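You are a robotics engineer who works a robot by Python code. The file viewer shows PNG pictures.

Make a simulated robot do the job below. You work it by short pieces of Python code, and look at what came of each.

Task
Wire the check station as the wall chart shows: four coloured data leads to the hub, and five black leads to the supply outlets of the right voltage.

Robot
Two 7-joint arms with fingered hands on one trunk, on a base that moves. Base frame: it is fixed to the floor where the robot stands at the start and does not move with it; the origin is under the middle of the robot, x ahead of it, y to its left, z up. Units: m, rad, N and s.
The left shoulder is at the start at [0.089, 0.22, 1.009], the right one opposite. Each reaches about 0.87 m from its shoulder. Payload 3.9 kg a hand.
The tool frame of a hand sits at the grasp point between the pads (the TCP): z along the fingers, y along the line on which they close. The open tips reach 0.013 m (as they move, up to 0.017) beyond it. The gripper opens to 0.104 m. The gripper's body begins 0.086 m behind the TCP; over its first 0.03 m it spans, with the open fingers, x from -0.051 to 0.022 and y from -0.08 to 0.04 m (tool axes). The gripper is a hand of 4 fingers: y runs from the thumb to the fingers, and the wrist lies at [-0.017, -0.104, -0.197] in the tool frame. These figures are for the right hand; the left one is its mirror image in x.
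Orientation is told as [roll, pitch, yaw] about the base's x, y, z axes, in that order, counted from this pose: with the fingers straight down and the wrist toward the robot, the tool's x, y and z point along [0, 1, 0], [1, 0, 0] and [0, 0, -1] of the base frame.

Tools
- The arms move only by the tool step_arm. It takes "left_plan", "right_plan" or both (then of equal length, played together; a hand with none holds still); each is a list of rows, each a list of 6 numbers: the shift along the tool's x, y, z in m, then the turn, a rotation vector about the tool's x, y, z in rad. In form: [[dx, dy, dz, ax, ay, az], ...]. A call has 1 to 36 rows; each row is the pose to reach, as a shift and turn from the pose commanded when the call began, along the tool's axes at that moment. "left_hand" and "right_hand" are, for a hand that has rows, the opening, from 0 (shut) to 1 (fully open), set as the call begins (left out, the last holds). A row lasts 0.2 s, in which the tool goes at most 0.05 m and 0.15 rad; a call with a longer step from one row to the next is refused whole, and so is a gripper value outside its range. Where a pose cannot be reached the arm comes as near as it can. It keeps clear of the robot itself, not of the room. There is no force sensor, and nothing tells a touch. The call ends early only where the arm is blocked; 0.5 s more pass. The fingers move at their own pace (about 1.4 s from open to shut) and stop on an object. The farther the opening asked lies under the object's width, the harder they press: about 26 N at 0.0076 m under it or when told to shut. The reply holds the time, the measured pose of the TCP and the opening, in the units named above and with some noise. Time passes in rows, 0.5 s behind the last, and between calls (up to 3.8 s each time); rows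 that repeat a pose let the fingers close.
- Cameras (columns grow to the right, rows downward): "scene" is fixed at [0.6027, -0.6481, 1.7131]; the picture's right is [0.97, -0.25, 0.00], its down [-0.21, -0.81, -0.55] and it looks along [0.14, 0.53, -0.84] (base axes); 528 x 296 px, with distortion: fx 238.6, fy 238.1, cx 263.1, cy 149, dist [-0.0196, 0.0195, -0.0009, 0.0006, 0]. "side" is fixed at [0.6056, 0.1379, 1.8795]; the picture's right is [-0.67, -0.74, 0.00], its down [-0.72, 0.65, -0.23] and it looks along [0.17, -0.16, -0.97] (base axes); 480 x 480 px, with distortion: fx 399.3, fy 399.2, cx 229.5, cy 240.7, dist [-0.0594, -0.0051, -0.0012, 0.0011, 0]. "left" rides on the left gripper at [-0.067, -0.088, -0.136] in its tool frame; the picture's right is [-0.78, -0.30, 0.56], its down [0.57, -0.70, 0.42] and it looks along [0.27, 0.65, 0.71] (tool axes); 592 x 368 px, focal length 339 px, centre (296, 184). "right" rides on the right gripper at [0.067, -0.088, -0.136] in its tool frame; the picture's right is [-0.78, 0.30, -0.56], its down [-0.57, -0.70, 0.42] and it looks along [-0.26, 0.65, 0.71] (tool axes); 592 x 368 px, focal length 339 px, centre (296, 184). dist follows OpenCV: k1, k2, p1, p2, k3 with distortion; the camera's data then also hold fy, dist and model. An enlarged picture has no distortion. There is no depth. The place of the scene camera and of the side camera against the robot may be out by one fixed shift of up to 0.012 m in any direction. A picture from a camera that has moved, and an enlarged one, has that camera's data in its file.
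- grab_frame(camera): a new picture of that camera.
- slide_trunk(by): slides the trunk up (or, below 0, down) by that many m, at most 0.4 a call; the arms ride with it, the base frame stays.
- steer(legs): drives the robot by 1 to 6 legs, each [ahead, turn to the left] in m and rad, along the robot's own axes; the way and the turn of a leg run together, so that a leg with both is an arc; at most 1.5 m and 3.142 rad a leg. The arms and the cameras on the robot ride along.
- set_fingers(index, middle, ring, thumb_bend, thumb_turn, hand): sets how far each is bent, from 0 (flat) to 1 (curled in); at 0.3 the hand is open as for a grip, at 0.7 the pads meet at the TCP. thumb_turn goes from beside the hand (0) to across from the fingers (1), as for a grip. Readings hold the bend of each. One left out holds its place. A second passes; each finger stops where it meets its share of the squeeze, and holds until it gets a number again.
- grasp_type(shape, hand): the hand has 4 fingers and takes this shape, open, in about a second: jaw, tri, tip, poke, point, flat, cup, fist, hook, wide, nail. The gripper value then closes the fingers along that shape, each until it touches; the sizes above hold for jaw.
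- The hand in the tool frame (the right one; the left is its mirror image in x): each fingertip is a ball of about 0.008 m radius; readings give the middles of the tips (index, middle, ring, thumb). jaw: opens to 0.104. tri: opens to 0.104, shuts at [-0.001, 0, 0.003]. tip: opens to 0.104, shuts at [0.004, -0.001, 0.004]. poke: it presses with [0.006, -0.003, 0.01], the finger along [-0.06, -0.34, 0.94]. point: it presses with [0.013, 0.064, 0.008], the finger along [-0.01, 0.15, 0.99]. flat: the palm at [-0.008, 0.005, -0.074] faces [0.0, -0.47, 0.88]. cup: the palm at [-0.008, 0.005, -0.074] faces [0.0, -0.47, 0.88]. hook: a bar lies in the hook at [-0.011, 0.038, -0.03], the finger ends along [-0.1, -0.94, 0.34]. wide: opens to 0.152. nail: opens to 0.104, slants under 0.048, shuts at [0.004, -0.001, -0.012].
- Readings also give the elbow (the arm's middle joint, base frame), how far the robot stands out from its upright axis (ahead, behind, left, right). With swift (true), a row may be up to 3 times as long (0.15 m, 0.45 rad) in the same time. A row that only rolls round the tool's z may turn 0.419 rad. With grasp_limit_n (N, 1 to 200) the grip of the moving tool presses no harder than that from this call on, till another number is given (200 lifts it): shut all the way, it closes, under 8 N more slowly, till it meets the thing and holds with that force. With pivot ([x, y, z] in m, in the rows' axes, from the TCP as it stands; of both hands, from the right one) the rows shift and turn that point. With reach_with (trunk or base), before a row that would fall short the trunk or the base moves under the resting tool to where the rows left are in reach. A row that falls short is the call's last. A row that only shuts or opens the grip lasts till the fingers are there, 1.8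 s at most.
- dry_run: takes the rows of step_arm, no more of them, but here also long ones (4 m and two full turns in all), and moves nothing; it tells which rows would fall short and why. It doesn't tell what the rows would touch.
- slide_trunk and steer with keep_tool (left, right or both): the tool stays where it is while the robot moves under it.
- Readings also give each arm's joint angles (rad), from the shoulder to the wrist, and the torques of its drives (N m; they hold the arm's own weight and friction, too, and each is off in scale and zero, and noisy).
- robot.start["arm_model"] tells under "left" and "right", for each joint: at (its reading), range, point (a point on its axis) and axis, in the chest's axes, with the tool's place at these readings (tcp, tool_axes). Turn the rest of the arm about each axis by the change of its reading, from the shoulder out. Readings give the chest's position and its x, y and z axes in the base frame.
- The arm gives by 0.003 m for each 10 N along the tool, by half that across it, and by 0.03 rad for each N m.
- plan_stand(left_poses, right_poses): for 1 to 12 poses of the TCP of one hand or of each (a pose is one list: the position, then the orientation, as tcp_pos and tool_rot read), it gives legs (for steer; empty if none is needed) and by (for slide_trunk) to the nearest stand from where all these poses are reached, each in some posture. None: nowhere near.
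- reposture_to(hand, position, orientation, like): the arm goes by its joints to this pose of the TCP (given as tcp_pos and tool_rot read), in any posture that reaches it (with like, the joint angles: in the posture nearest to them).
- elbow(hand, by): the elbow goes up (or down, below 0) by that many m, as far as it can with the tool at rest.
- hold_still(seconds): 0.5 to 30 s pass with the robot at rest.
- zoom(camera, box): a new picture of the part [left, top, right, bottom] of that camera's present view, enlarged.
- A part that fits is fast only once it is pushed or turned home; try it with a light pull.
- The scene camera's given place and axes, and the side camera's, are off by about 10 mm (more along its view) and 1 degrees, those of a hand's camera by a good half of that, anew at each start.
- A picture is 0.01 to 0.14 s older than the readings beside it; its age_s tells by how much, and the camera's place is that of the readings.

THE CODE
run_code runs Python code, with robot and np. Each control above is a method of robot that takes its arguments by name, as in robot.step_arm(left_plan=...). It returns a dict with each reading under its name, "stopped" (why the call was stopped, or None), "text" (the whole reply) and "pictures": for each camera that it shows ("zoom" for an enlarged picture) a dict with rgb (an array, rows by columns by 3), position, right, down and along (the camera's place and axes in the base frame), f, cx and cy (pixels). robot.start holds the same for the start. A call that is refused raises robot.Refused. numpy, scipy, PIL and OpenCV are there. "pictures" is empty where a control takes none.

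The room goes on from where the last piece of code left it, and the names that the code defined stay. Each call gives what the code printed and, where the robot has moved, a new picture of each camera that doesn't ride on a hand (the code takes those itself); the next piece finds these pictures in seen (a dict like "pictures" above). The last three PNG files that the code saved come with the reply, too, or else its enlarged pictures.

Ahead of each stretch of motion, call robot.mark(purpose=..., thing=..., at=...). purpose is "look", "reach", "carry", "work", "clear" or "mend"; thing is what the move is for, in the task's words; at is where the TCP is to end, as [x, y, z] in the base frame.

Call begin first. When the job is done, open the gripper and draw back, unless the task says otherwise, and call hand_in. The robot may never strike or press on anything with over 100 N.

Request:
begin()

```text
The code runs in /workdir/runs/start0.
clock: 0.0
left_tcp_pos: [0.5135, 0.181, 1.0578]
left_tool_rot: [0.0, 0.0, 0.0]
left_width: 0.1035
left_shape: jaw
left_bend: [0.3, 0.3, 0.3, 0.3, 0.98]
left_fingertips: [[-0.0125, 0.0599, 0.0027], [0.0102, 0.0592, 0.0035], [0.0351, 0.0595, 0.0005], [0.0005, -0.061, 0.001]]
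left_joint angles: [1.14, 1.04, -0.305, 2.154, 1.239, -2.011, 1.026]
left_joint torques: [13.05, 5.29, 6.96, -0.55, -1.09, 0.42, 0.03]
left_elbow: [0.2998, 0.4206, 1.0003]
right_tcp_pos: [0.482, -0.2472, 1.029]
right_tool_rot: [-0.002, 0.0, 0.001]
right_width: 0.1034
right_shape: jaw
right_bend: [0.3, 0.3, 0.3, 0.3, 0.98]
right_fingertips: [[0.0125, 0.0589, 0.0034], [-0.0111, 0.0605, 0.0042], [-0.035, 0.0594, 0.0], [-0.0004, -0.0604, 0.001]]
right_joint angles: [0.826, 1.122, -0.012, 2.288, 1.269, -2.007, 0.915]
right_joint torques: [16.92, 8.4, 9.97, -0.06, -1.16, 0.73, -0.11]
right_elbow: [0.2516, -0.4546, 0.959]
trunk travel left (down, up): [-0.45, 0.49]
robot x, y, heading: [0.0034, 0.0024, 0.005]
stands out: [0.591, 0.235, 0.496, 0.536]
chest position: [-0.0001, -0.0006, 0.9963]
chest axes: [[1.0, 0.0, -0.0002], [0.0, 1.0, 0.0], [0.0002, 0.0, 1.0]]
at 0 s; pictures: scene, side
```

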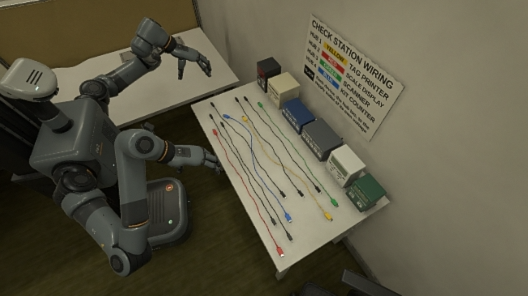

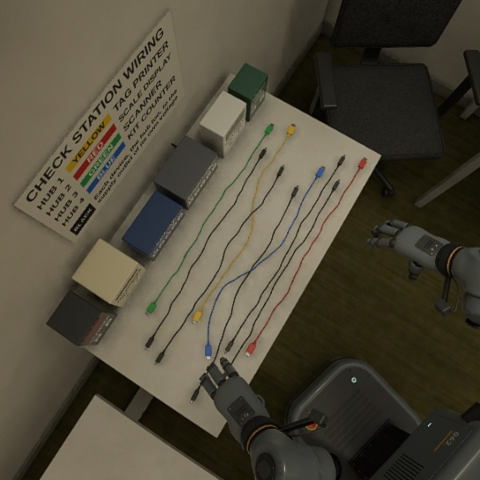

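```python
from PIL import Image
import cv2, json
print(robot.start.keys())
for k,v in robot.start['pictures'].items():
    print(k,{a:b for a,b in v.items() if a!='rgb'})
print(robot.start['arm_model'])
def save(p,name):
    Image.fromarray(p['rgb']).save(name)
r=robot.zoom(camera='scene',box=[290,5,420,145]); save(r['pictures']['zoom'],'z1.png'); print(r['text'])
print({a:b for a,b in r['pictures']['zoom'].items() if a!='rgb'}, r['pictures']['zoom']['rgb'].shape)
r=robot.zoom(camera='scene',box=[240,50,330,140]); save(r['pictures']['zoom'],'z2.png')
r=robot.zoom(camera='scene',box=[295,125,395,220]); save(r['pictures']['zoom'],'z3.png')
```

```text
dict_keys(['stopped', 'text', 'clock', 'left_tcp_pos', 'left_tool_rot', 'left_width', 'left_shape', 'left_bend', 'left_fingertips', 'left_joint angles', 'left_joint torques', 'left_elbow', 'right_tcp_pos', 'right_tool_rot', 'right_width', 'right_shape', 'right_bend', 'right_fingertips', 'right_joint angles', 'right_joint torques', 'right_elbow', 'trunk travel left (down, up)', 'robot x, y, heading', 'stands out', 'chest position', 'chest axes', 'pictures', 'arm_model'])
scene {'position': array([ 0.6027, -0.6481,  1.7131]), 'right': array([ 0.9689, -0.2473,  0.    ]), 'down': array([-0.207 , -0.811 , -0.5472]), 'along': array([ 0.1353,  0.5302, -0.837 ]), 'f': 238.6, 'cx': 263.1, 'cy': 149.0, 'fy': 238.1, 'dist': array([-0.0196,  0.0195, -0.0009,  0.0006,  0.    ]), 'model': 'radial', 'age_s': 0.038}
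right {'position': array([ 0.3924, -0.1797,  1.1657]), 'right': array([ 0.2974, -0.776 ,  0.5562]), 'down': array([-0.7018, -0.5727, -0.4237]), 'along': array([ 0.6474, -0.2643, -0.7149]), 'f': 339.4, 'cx': 296.0, 'cy': 184.0, 'age_s': 0.043}
left {'position': array([0.424 , 0.1142, 1.1947]), 'right': array([-0.2962, -0.7758, -0.5571]), 'down': array([-0.7022,  0.5723, -0.4236]), 'along': array([ 0.6475,  0.2658, -0.7143]), 'f': 339.4, 'cx': 296.0, 'cy': 184.0, 'age_s': 0.055}
side {'position': array([0.6056, 0.1379, 1.8795]), 'right': array([-0.6704, -0.742 ,  0.    ]), 'down': array([-0.7215,  0.6518, -0.2337]), 'along': array([ 0.1734, -0.1566, -0.9723]), 'f': 399.3, 'cx': 229.5, 'cy': 240.7, 'fy': 399.2, 'dist': array([-0.0594, -0.0051, -0.0012,  0.0011,  0.    ]), 'model': 'radial', 'age_s': 0.047}
{'left': {'at': [1.139, 1.03969, -0.30543, 2.15286, 1.23831, -2.0101, 1.0266], 'range': [[-1.15192, 2.96706], [-0.40143, 2.56563], [-2.56563, 2.56563], [0.03491, 2.51327], [-2.86234, 2.86234], [-2.00713, 2.00713], [-3.00197, 3.00197]], 'point': [[0.0698, 0.1536, 0.0001], [0.0885, 0.2195, 0.0115], [0.1467, 0.2833, 0.0032], [0.2999, 0.419, 0.004], [0.339, 0.3456, 0.0806], [0.4085, 0.1979, 0.2563], [0.4416, 0.198, 0.2124]], 'axis': [[0.0, -0.9553, -0.2955], [0.4184, -0.2684, 0.8677], [-0.6709, -0.7353, 0.0961], [0.4581, -0.5128, -0.726], [-0.1182, 0.7744, -0.6216], [-0.6832, -0.5177, -0.515], [-0.6019, -0.0001, 0.7986]], 'slides': [False, False, False, False, False, False, False], 'tcp': [0.5129, 0.1812, 0.0598], 'tool_axes': [[0.0, 1.0, 0.0001], [1.0, 0.0, 0.0001], [0.0001, 0.0001, -1.0]]}, 'right': {'at': [0.82519, 1.1219, -0.01204, 2.28795, 1.26973, -2.00748, 0.9142], 'range': [[-1.15192, 2.96706], [-0.40143, 2.56563], [-2.56563, 2.56563], [0.03491, 2.51327], [-2.86234, 2.86234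], [-2.00713, 2.00713], [-3.00197, 3.00197]], 'point': [[0.0698, -0.1535, 0.0001], [0.0849, -0.2211, 0.0064], [0.1283, -0.2936, -0.0131], [0.25, -0.4563, -0.0379], [0.295, -0.3924, 0.0438], [0.3774, -0.2636, 0.2285], [0.4105, -0.2636, 0.1846]], 'axis': [[0.0, -0.9553, 0.2955], [-0.6783, -0.2171, -0.702], [0.5002, -0.8363, -0.2247], [-0.53, -0.5009, 0.6843], [0.1874, 0.7178, 0.6705], [0.6327, -0.6104, 0.4766], [0.6017, 0.0, -0.7987]], 'slides': [False, False, False, False, False, False, False], 'tcp': [0.4818, -0.2468, 0.032], 'tool_axes': [[0.0, 1.0, 0.0], [1.0, 0.0, -0.0001], [-0.0001, 0.0, -1.0]]}}
2.10 times; it has an f, cx and cy of its own
{'position': array([ 0.6027, -0.6481,  1.7131]), 'right': array([ 0.9689, -0.2473,  0.    ]), 'down': array([-0.207 , -0.811 , -0.5472]), 'along': array([ 0.1353,  0.5302, -0.837 ]), 'f': 501.9, 'cx': 70.0, 'cy': 304.3, 'age_s': 0.038} (296, 528, 3)
at 0 s; pictures: z1.png, z2.png, z3.png
```

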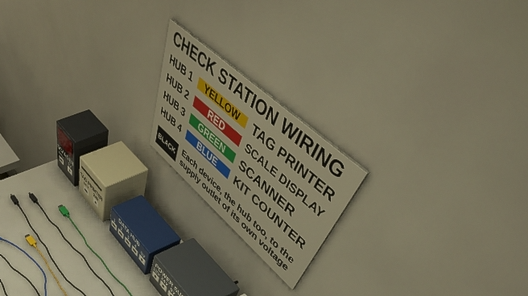

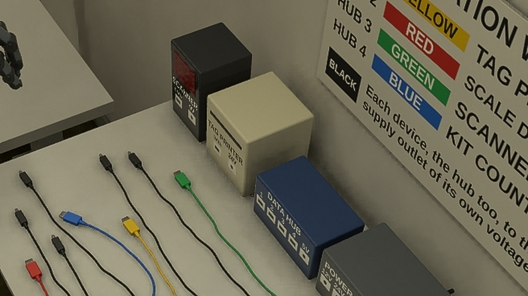

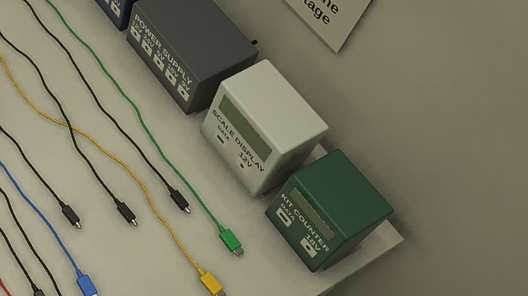

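```python
def Z(cam,box,name,up=2):
    r=robot.zoom(camera=cam,box=box); p=r['pictures']['zoom']
    im=Image.fromarray(p['rgb']); 
    if up!=1: im=im.resize((im.width*up,im.height*up),Image.LANCZOS)
    im.save(name); print(name,r['text'],p['f'],p['cx'],p['cy'],p['rgb'].shape); return p
pa=Z('scene',[245,65,333,114],'z1.png')
pb=Z('scene',[272,110,360,159],'z2.png')
pc=Z('scene',[305,160,393,209],'z3.png')
```

```text
z1.png 5.99 times; it has an f, cx and cy of its own 1428.4 108.6 505.4 (296, 528, 3)
z2.png 5.99 times; it has an f, cx and cy of its own 1428.4 -53.2 235.0 (296, 528, 3)
z3.png 5.97 times; it has an f, cx and cy of its own 1424.5 -250.5 -65.7 (296, 528, 3)
at 0 s; pictures: z1.png, z2.png, z3.png
```

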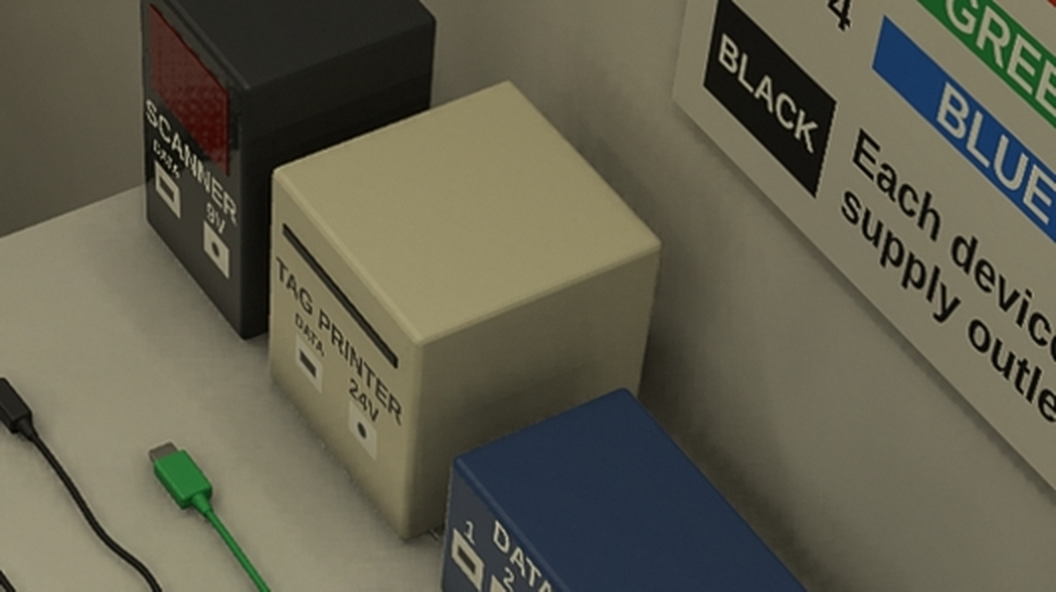

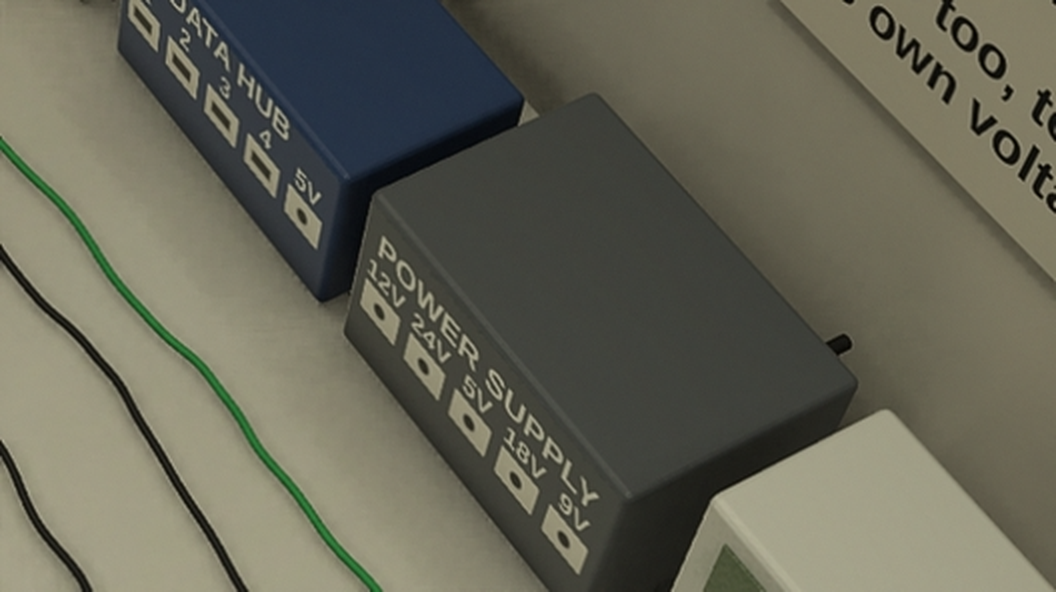

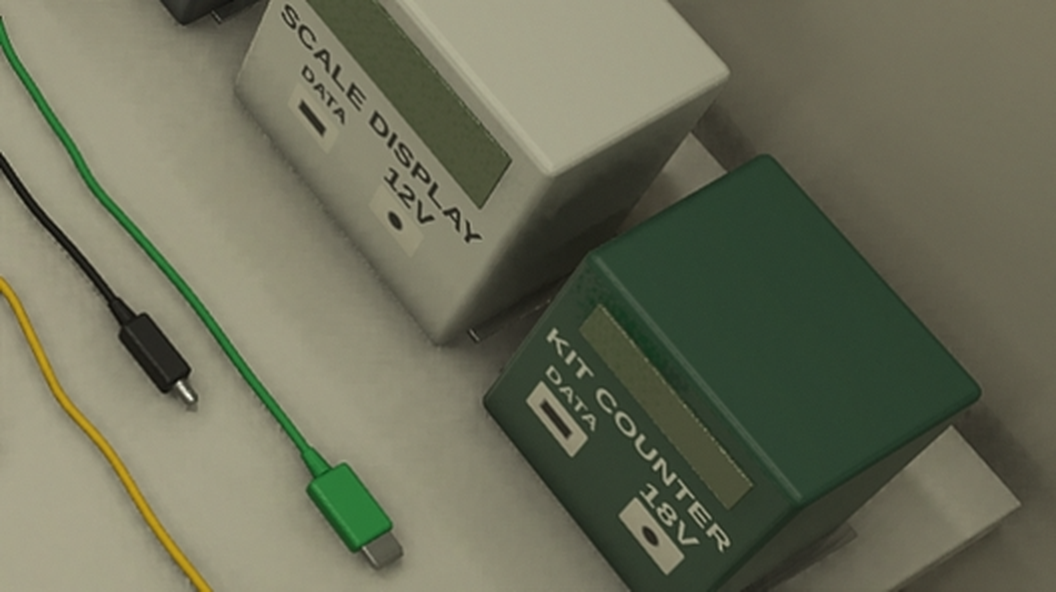

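```python
pd=Z('side',[40,60,290,360],'z1.png')
save(robot.start['pictures']['left'],'l.png'); save(robot.start['pictures']['right'],'r.png')
```

```text
z1.png 1.56 times; it has an f, cx and cy of its own 622.6 344.4 289.5 (480, 480, 3)
at 0 s; pictures: z1.png, l.png, r.png
```

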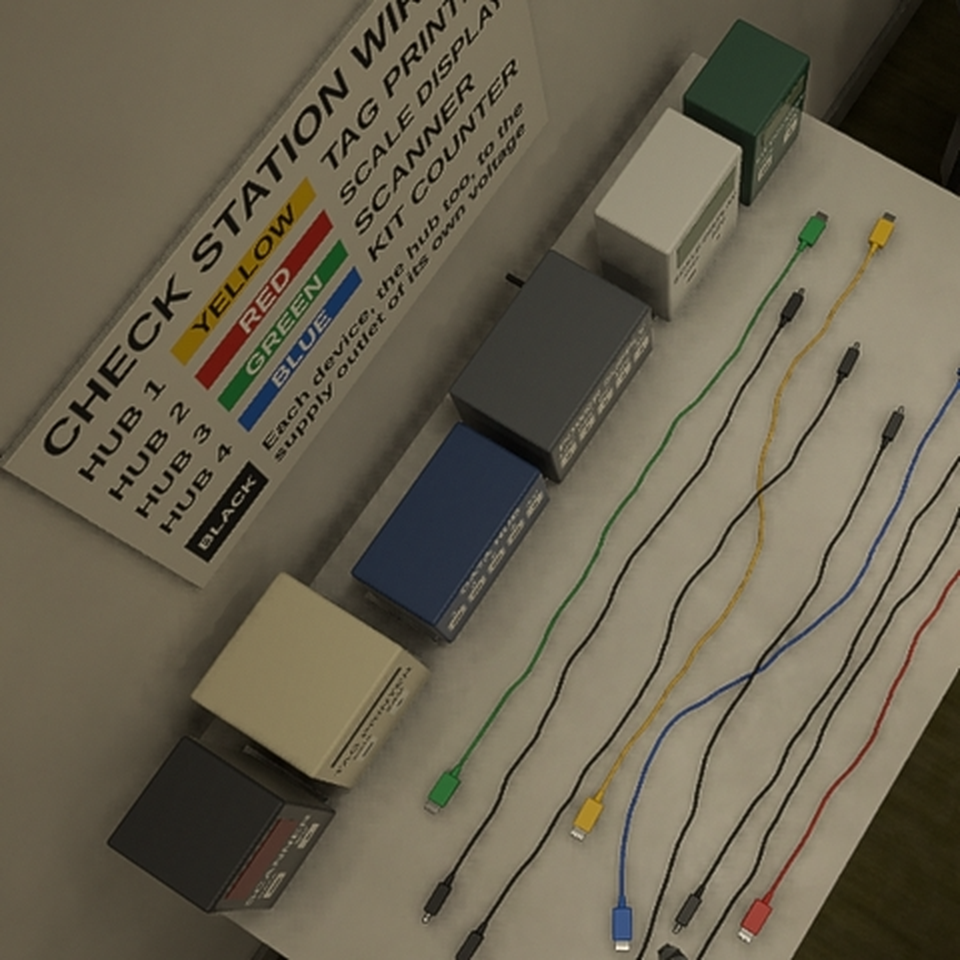

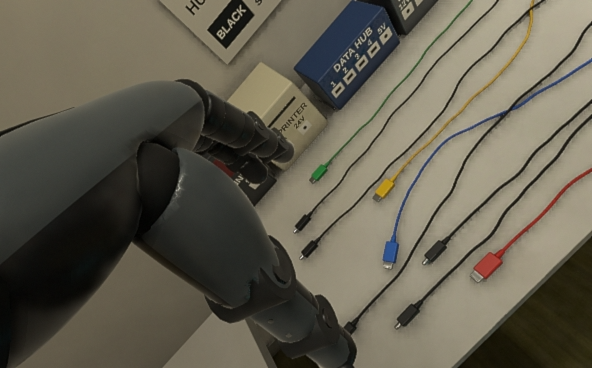

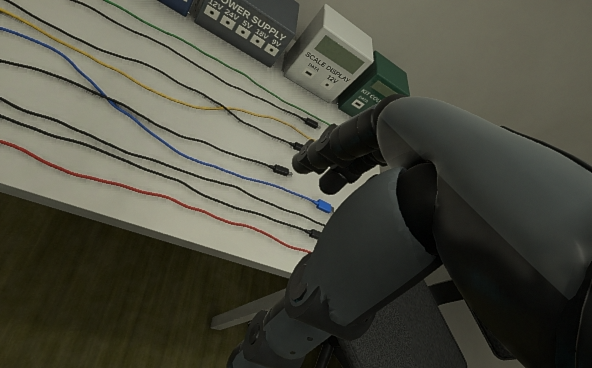

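```python
import os,pickle
PICS={}
def Z(cam,box,name,up=2,key=None):
    r=robot.zoom(camera=cam,box=box); p=r['pictures']['zoom']
    im=Image.fromarray(p['rgb']); 
    if up!=1: im=im.resize((im.width*up,im.height*up),Image.LANCZOS)
    if name: im.save(name)
    p['cam']=cam
    if key: PICS[key]=p
    print(key,name,r['text'][:12],p['f'],p['cx'],p['cy'],p['rgb'].shape); return p
pa['cam']=pb['cam']=pc['cam']='scene'; PICS.update(sa=pa,sb=pb,sc=pc)
Z('side',[130,290,210,370],'z1.png',key='d1')
Z('side',[185,300,265,380],'z2.png',key='d2')
Z('side',[245,115,325,195],'z3.png',key='d3')
```

```text
d1 z1.png 5.88 times;  2349.0 593.7 -290.6 (480, 480, 3)
d2 z2.png 5.91 times;  2359.3 267.1 -351.5 (480, 480, 3)
d3 z3.png 5.93 times;  2367.0 -91.1 751.1 (480, 480, 3)
at 0 s; pictures: z1.png, z2.png, z3.png
```

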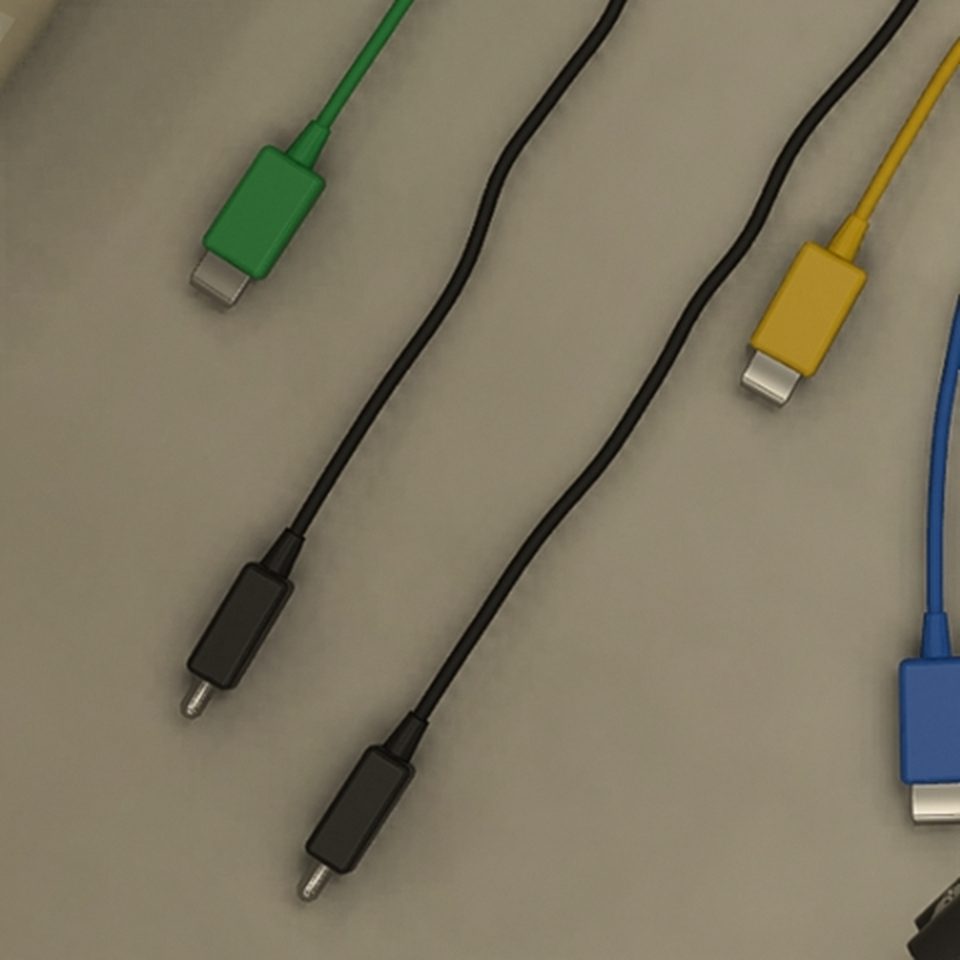

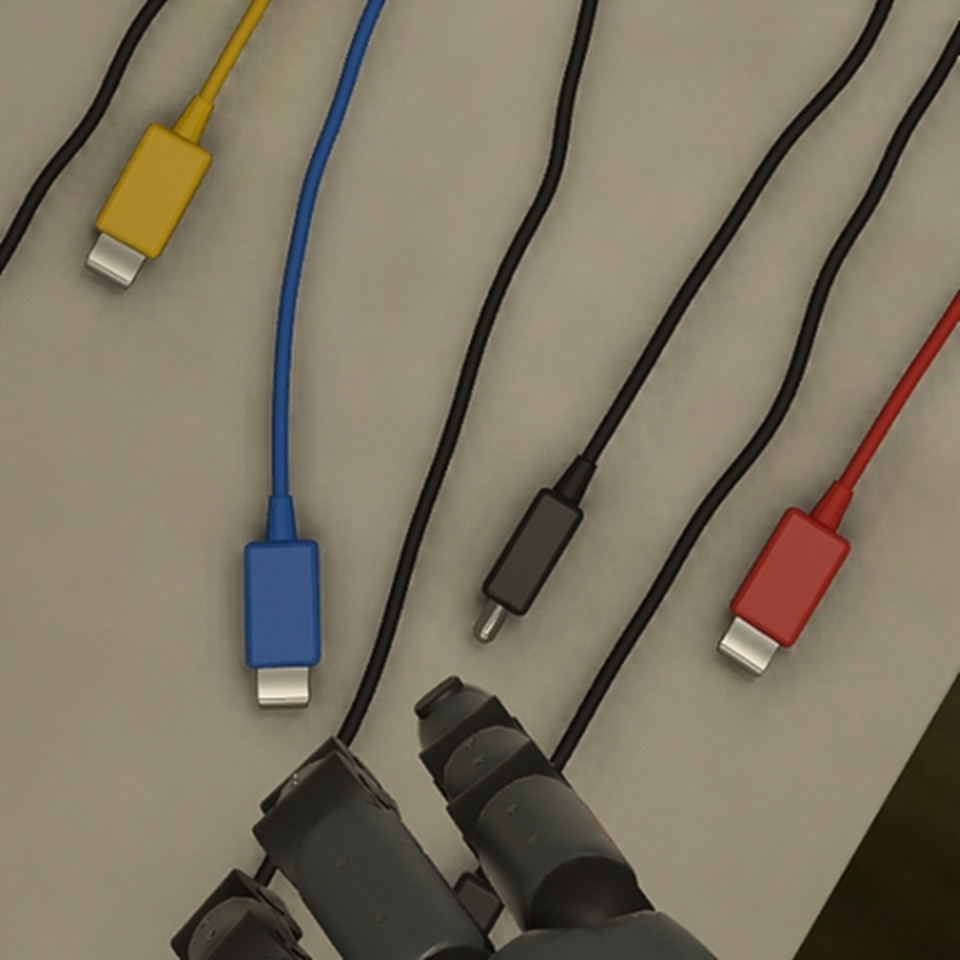

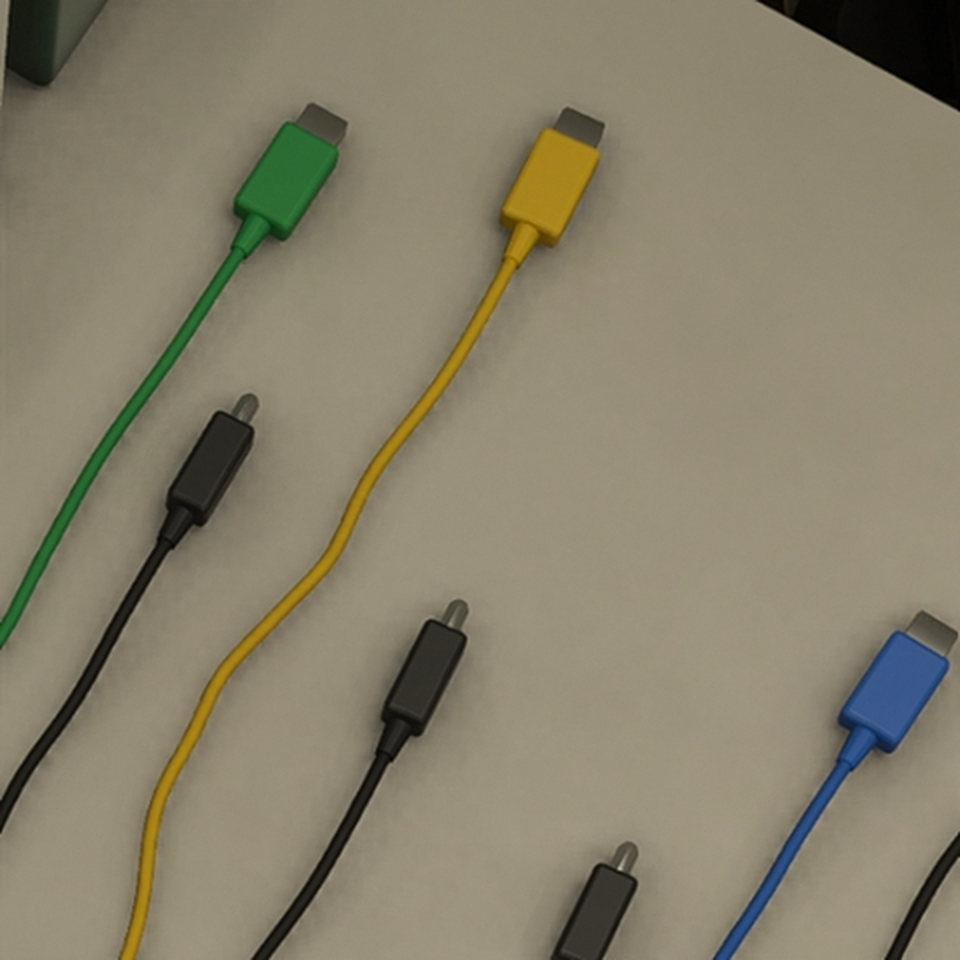

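```python
from PIL import ImageDraw
SIZE={'scene':(528,296),'side':(480,480),'left':(592,368),'right':(592,368)}
F0={'scene':238.6,'side':399.3,'left':339.4,'right':339.4}
def mosaic(cam,box,zm=5.6):
    W,H=SIZE[cam]; w,h=W/zm,H/zm
    l,t,r,b=box
    nx=max(1,int(np.ceil((r-l-w)/(w*0.88)))+1); ny=max(1,int(np.ceil((b-t-h)/(h*0.88)))+1)
    xs=np.linspace(l,max(l,r-w),nx); ys=np.linspace(t,max(t,b-h),ny)
    ps=[]
    for y in ys:
        for x in xs:
            x=min(x,W-w); y=min(y,H-h)
            ps.append(robot.zoom(camera=cam,box=[float(x),float(y),float(x+w),float(y+h)])['pictures']['zoom'])
    f=F0[cam]*zm
    ext=np.array([[(-p['cx'])/p['f'],(-p['cy'])/p['f'],(W-1-p['cx'])/p['f'],(H-1-p['cy'])/p['f']] for p in ps])
    x0,y0=ext[:,0].min(),ext[:,1].min(); x1,y1=ext[:,2].max(),ext[:,3].max()
    cx,cy=np.round(-x0*f),np.round(-y0*f); MW,MH=int((x1-x0)*f),int((y1-y0)*f)
    acc=np.zeros((MH,MW,3),np.float32); wt=np.zeros((MH,MW),np.float32)
    yy,xx=np.mgrid[0:H,0:W]; w0=(np.minimum(np.minimum(xx,W-1-xx),np.minimum(yy,H-1-yy)).astype(np.float32)+0.01)**2
    for p in ps:
        s=f/p['f']; M=np.array([[s,0,cx-s*p['cx']],[0,s,cy-s*p['cy']]])
        ww=cv2.warpAffine(w0,M,(MW,MH),flags=cv2.INTER_LINEAR)
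        acc+=cv2.warpAffine(p['rgb'].astype(np.float32),M,(MW,MH),flags=cv2.INTER_CUBIC,borderMode=cv2.BORDER_REPLICATE)*ww[...,None]; wt+=ww
    img=np.clip(acc/np.maximum(wt,1e-6)[...,None],0,255).astype(np.uint8)
    out=dict(rgb=img,f=f,cx=cx,cy=cy,cam=cam)
    for k in ('position','right','down','along'): out[k]=np.mean([p[k] for p in ps],axis=0)
    return out
def show(p,box=None,name='v.png',s=None,step=None,pts=None,gain=1.0,gamma=1.0,maxw=1100):
    img=p['rgb']; H,W=img.shape[:2]
    if box is None: box=[0,0,W,H]
    l,t,r,b=[int(round(v)) for v in box]
    if s is None: s=min(maxw/(r-l),1000/(b-t))
    M=np.array([[s,0,-l*s],[0,s,-t*s]],float)
    im=cv2.warpAffine(img if s>=1 else cv2.GaussianBlur(img,(0,0),0.4/s),M,(int((r-l)*s),int((b-t)*s)),flags=cv2.INTER_CUBIC)
    im=(np.clip((im/255.*gain),0,1)**gamma*255).astype(np.uint8)
    im=Image.fromarray(im); d=ImageDraw.Draw(im)
    if step is None:
        step=[v for v in (5,10,20,50,100,200,500) if v*s>=60][0]
    for x in range(int(np.ceil(l/step))*step,r,step):
        X=(x-l)*s; d.line([X,0,X,8],fill=(0,255,255)); d.text((X+2,8),str(x),fill=(0,255,255))
        for y in range(int(np.ceil(t/step))*step,b,step):
            Y=(y-t)*s; d.line([X-2,Y,X+2,Y],fill=(0,255,255)); d.line([X,Y-2,X,Y+2],fill=(0,255,255))
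    for y in range(int(np.ceil(t/step))*step,b,step):
        Y=(y-t)*s; d.line([0,Y,8,Y],fill=(0,255,255)); d.text((10,Y-5),str(y),fill=(0,255,255))
    if pts is not None:
        it=pts.items() if isinstance(pts,dict) else [('',q) for q in pts]
        for k,q in it:
            q=np.array(q,float)
            if q.ndim==2:
                d.line([((a-l)*s,(c-t)*s) for a,c in q],fill=(255,0,255)); continue
            X,Y=(q[0]-l)*s,(q[1]-t)*s
            d.line([X-5,Y,X+5,Y],fill=(255,0,255)); d.line([X,Y-5,X,Y+5],fill=(255,0,255)); d.text((X+4,Y+3),str(k),fill=(255,255,0))
    im.save(name)
import time; t0=time.time()
M0={}
M0['scene']=mosaic('scene',[180,45,400,290])
M0['side']=mosaic('side',[40,55,390,445])
M0['left']=mosaic('left',[200,0,592,368])
M0['right']=mosaic('right',[0,0,430,290])
print(time.time()-t0,[ (k,v['rgb'].shape) for k,v in M0.items()])
pickle.dump(M0,open('M0.pkl','wb'))
show(M0['scene'],name='a.png',gamma=0.8); show(M0['side'],name='b.png',gamma=0.8); show(M0['left'],name='c.png',gamma=0.8)
```

```text
93.06267929077148 [('scene', (1381, 1242, 3)), ('side', (2257, 2028, 3)), ('left', (2060, 2194, 3)), ('right', (1623, 2407, 3))]
at 0 s; pictures: a.png, b.png, c.png
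```

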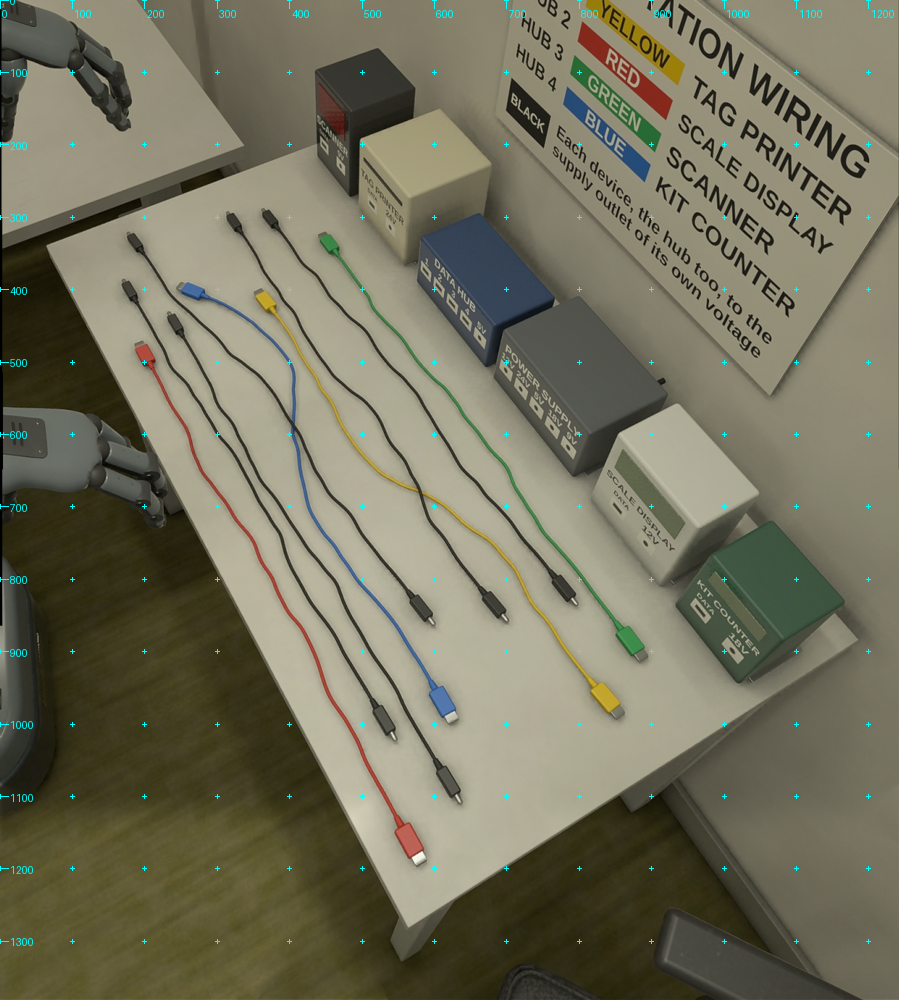

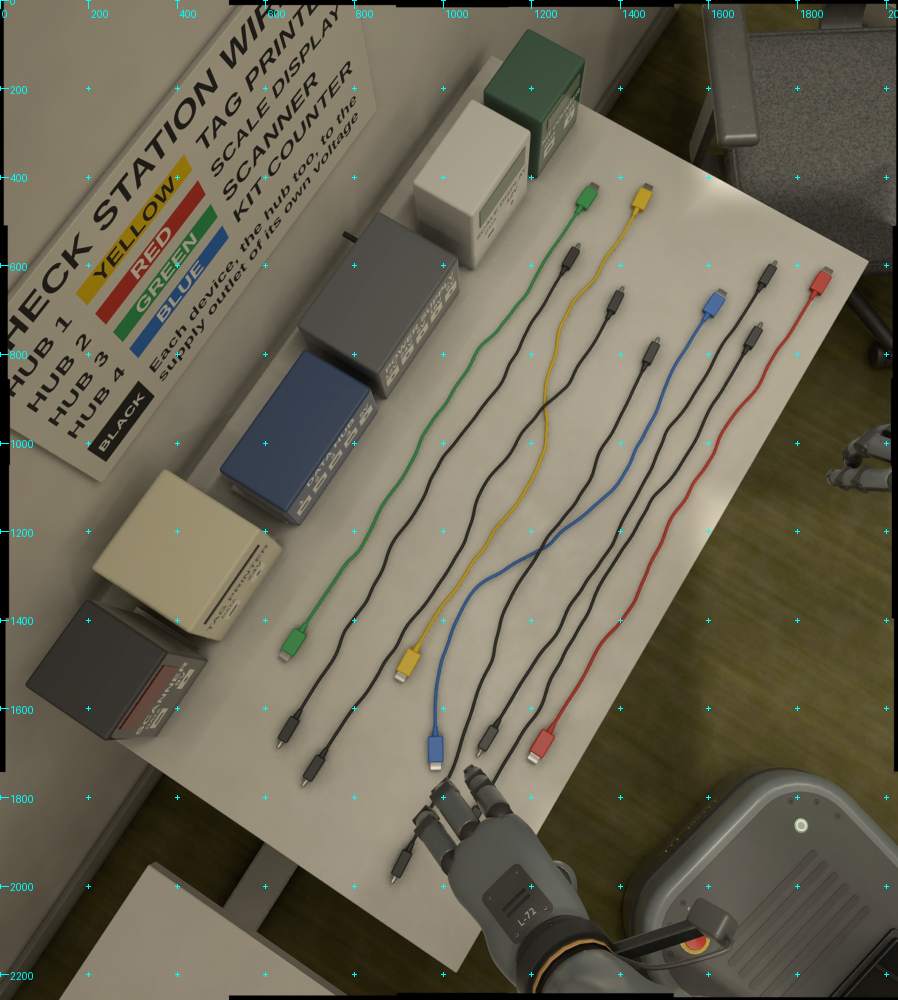

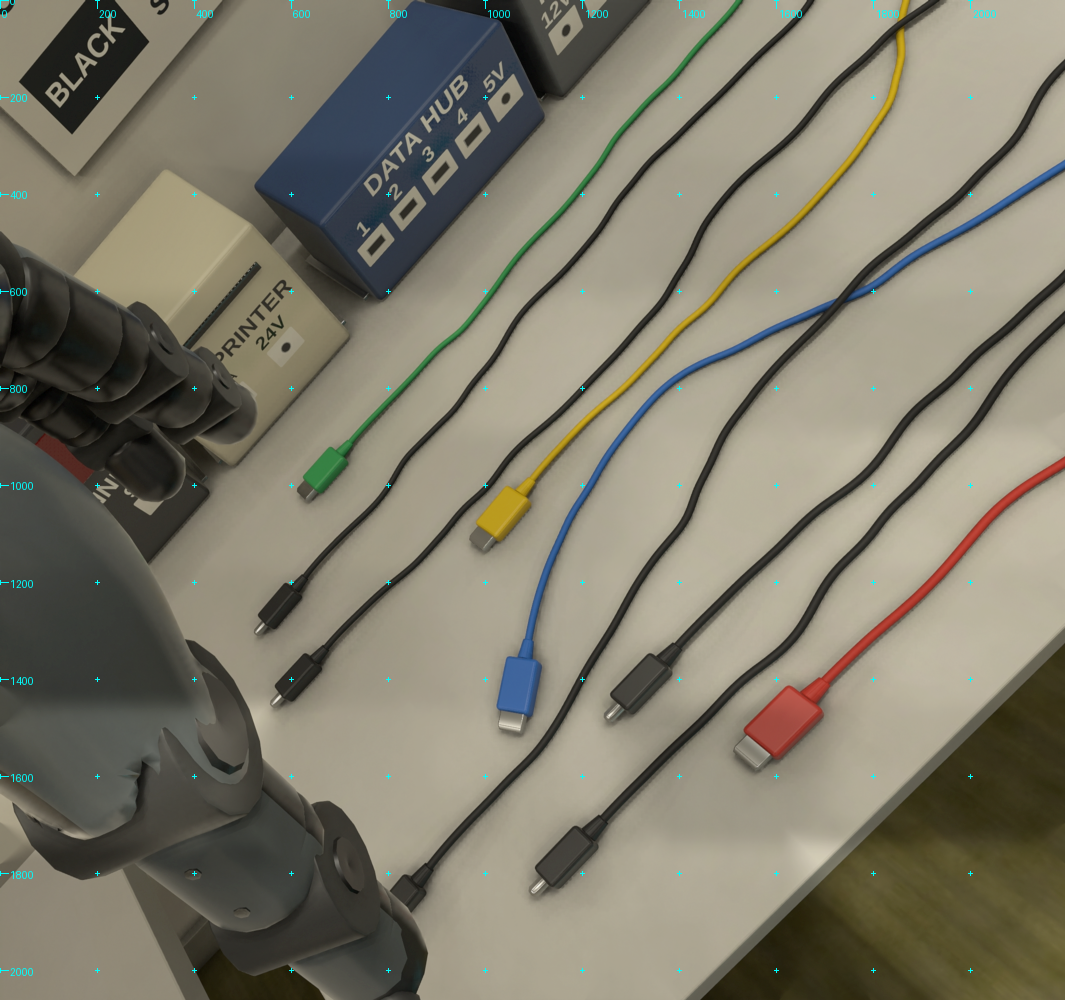

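```python
show(M0['right'],name='a.png',gamma=0.8)
show(M0['right'],box=[900,0,2300,700],name='b.png',gamma=0.8)
show(M0['left'],box=[450,0,1300,800],name='c.png',gamma=0.8)
```

```text
at 0 s; pictures: a.png, b.png, c.png
```

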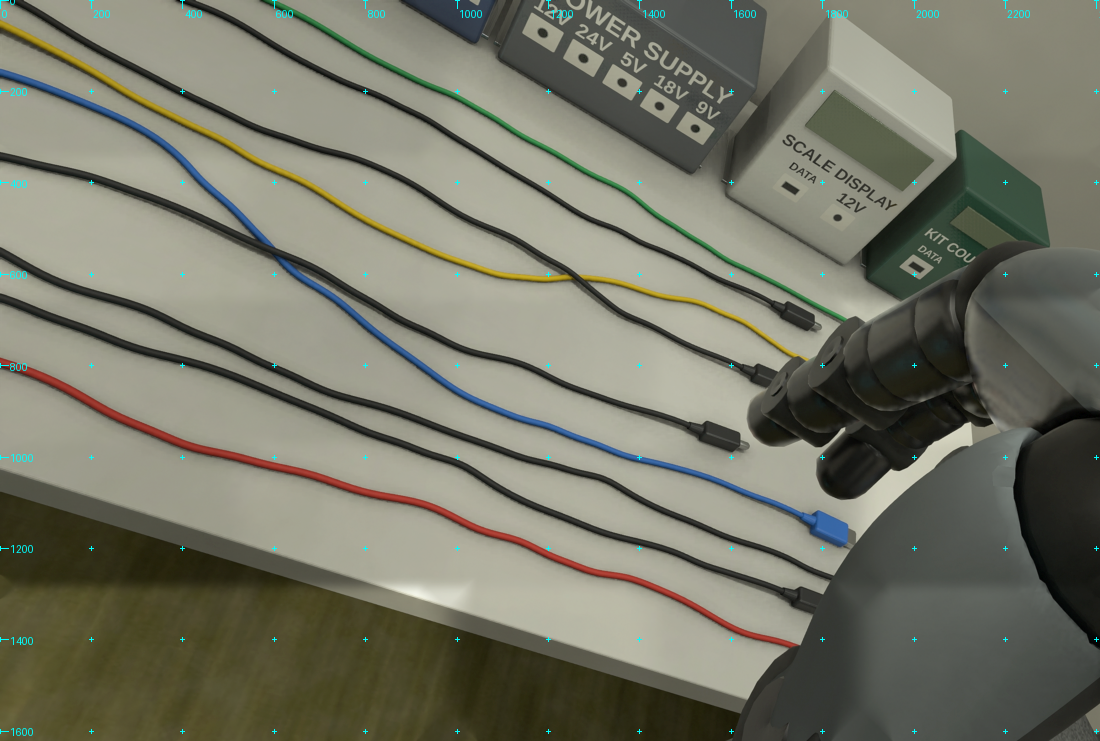

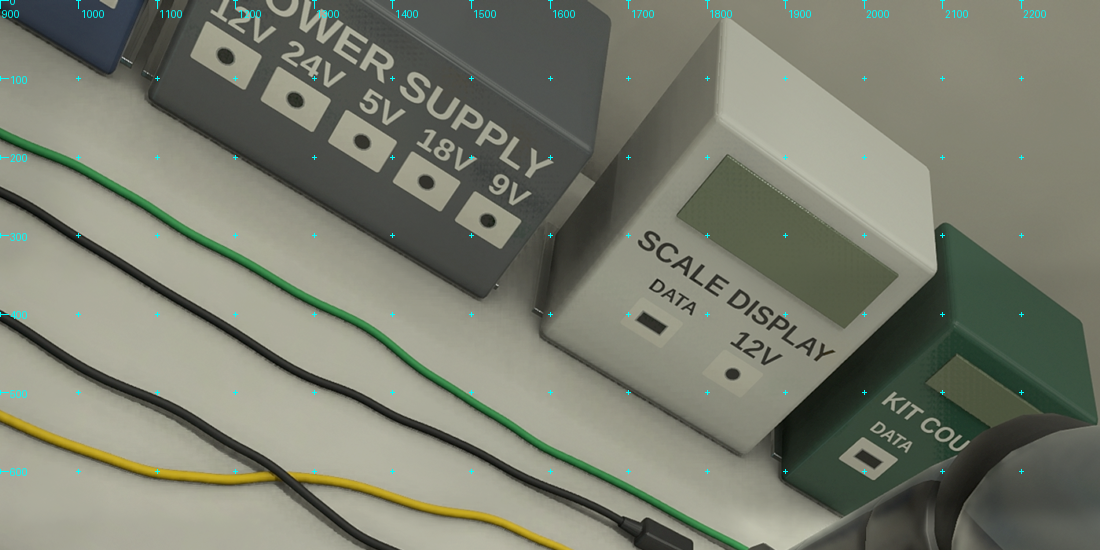

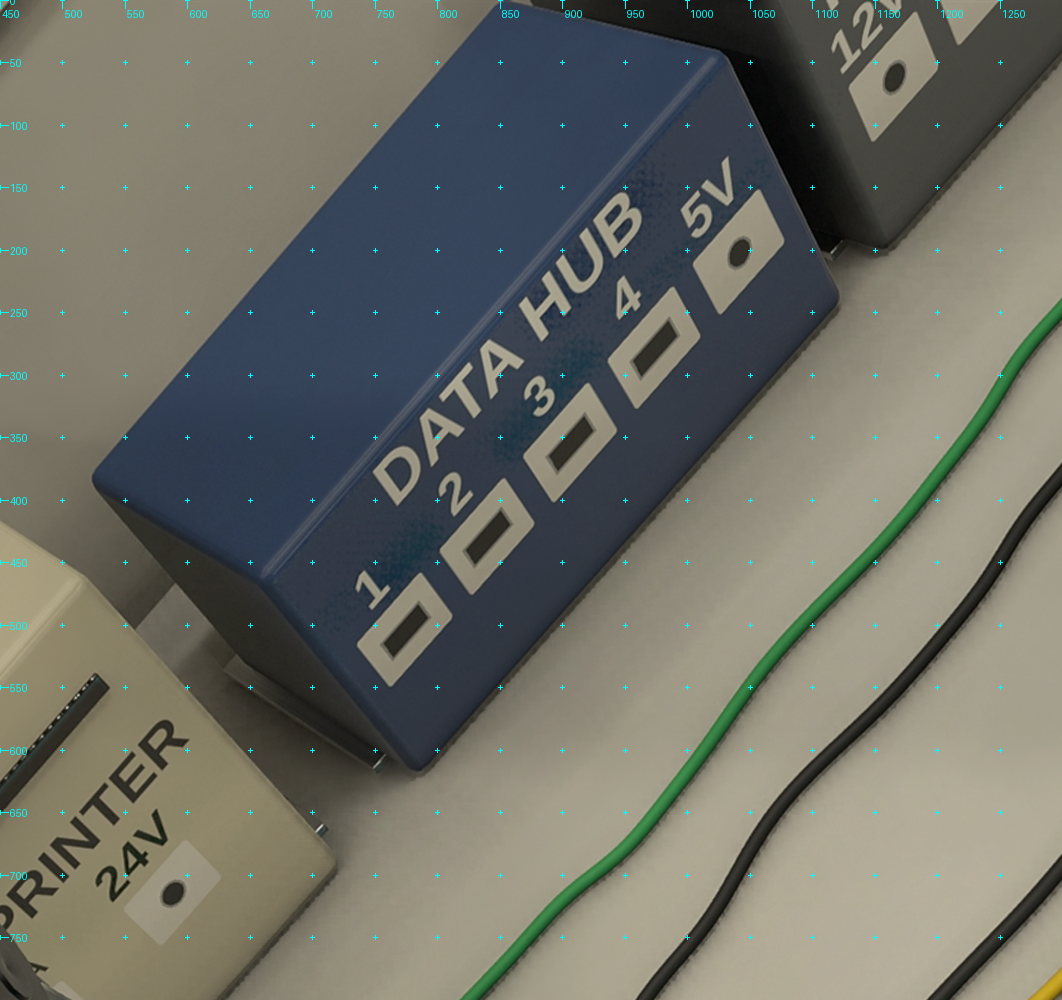

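```python
show(M0['scene'],box=[400,100,760,540],name='a.png',gamma=0.8)
show(M0['scene'],box=[660,420,1120,960],name='b.png',gamma=0.8)
show(M0['side'],box=[180,880,900,1700],name='c.png',gamma=0.7)
```

```text
at 0 s; pictures: a.png, b.png, c.png
```

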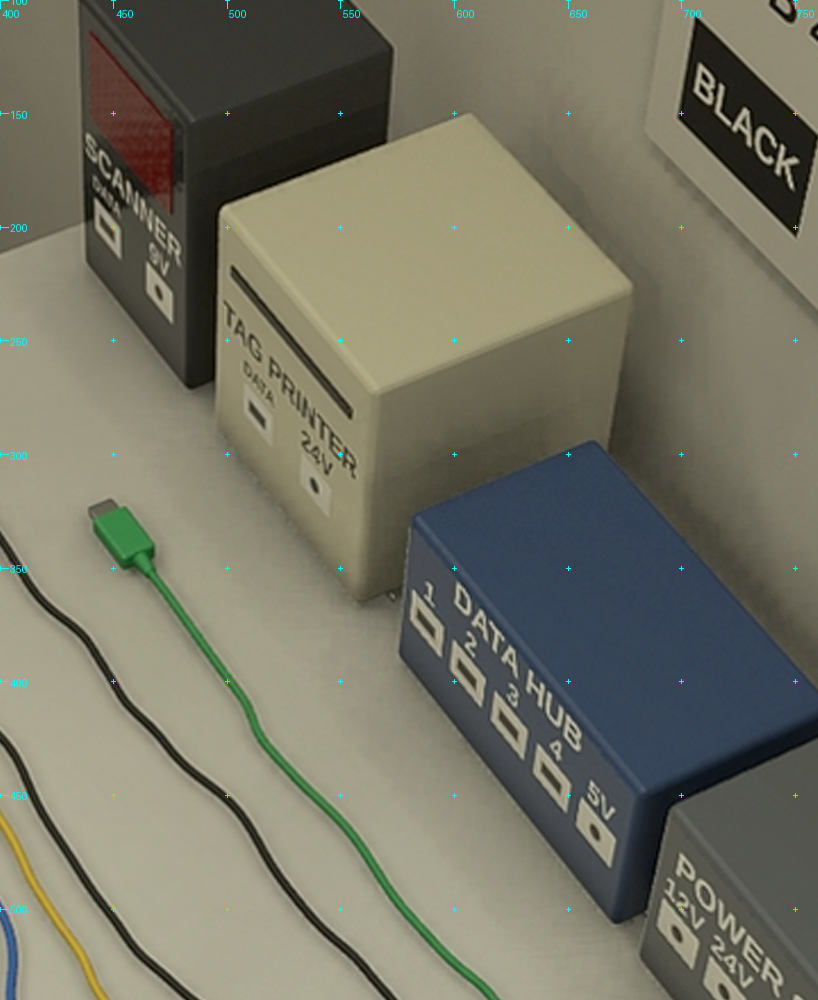

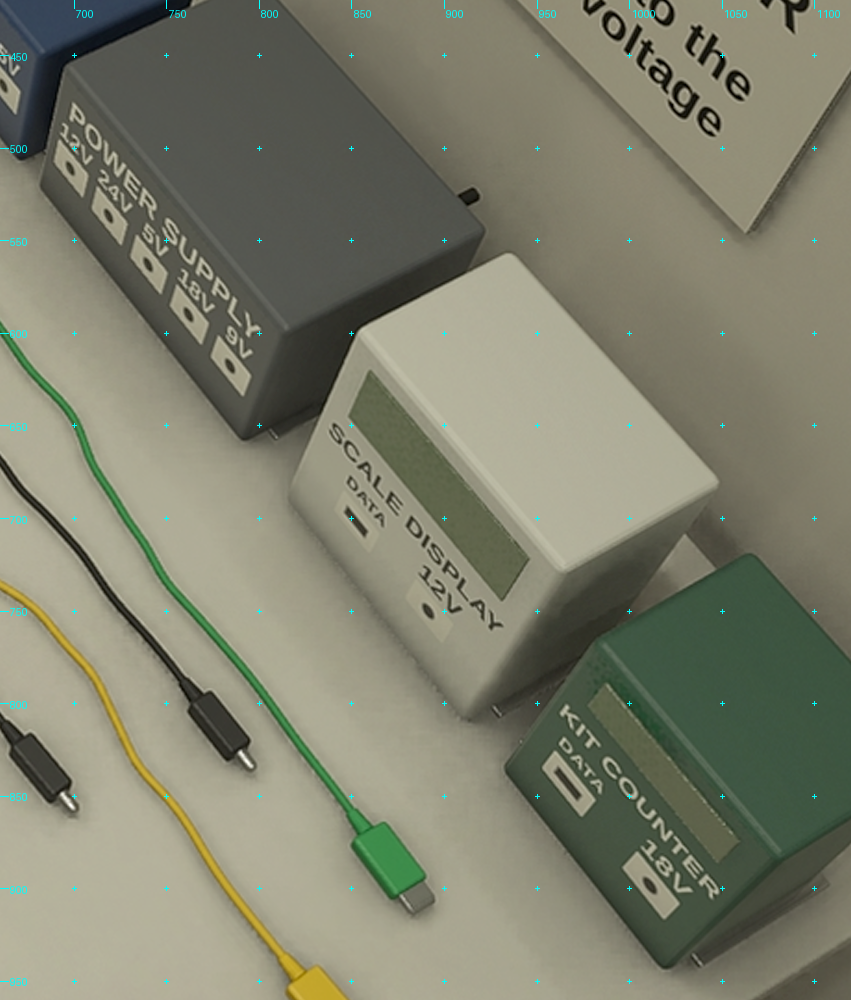

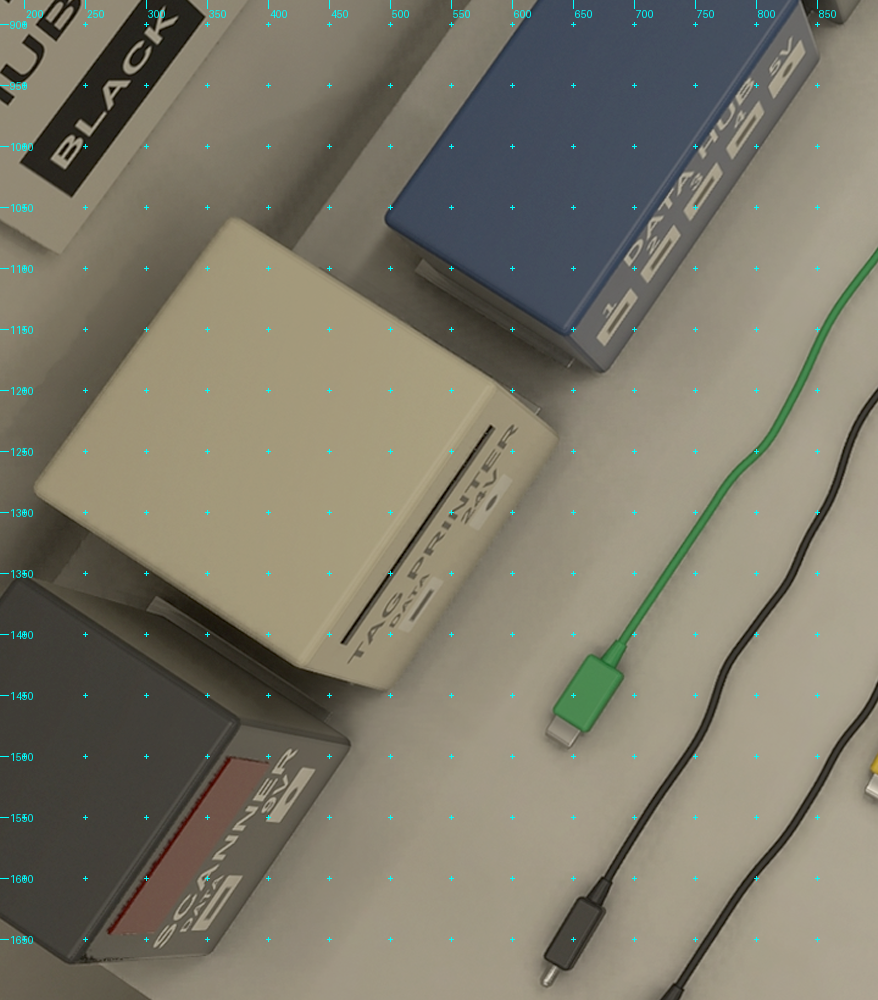

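```python
show(M0['side'],box=[800,150,1400,900],name='a.png',gamma=0.7)
show(M0['side'],box=[1250,380,1950,880],name='b.png',gamma=0.7)
show(M0['side'],box=[580,1380,1300,2030],name='c.png',gamma=0.7)
```

```text
at 0 s; pictures: a.png, b.png, c.png
```

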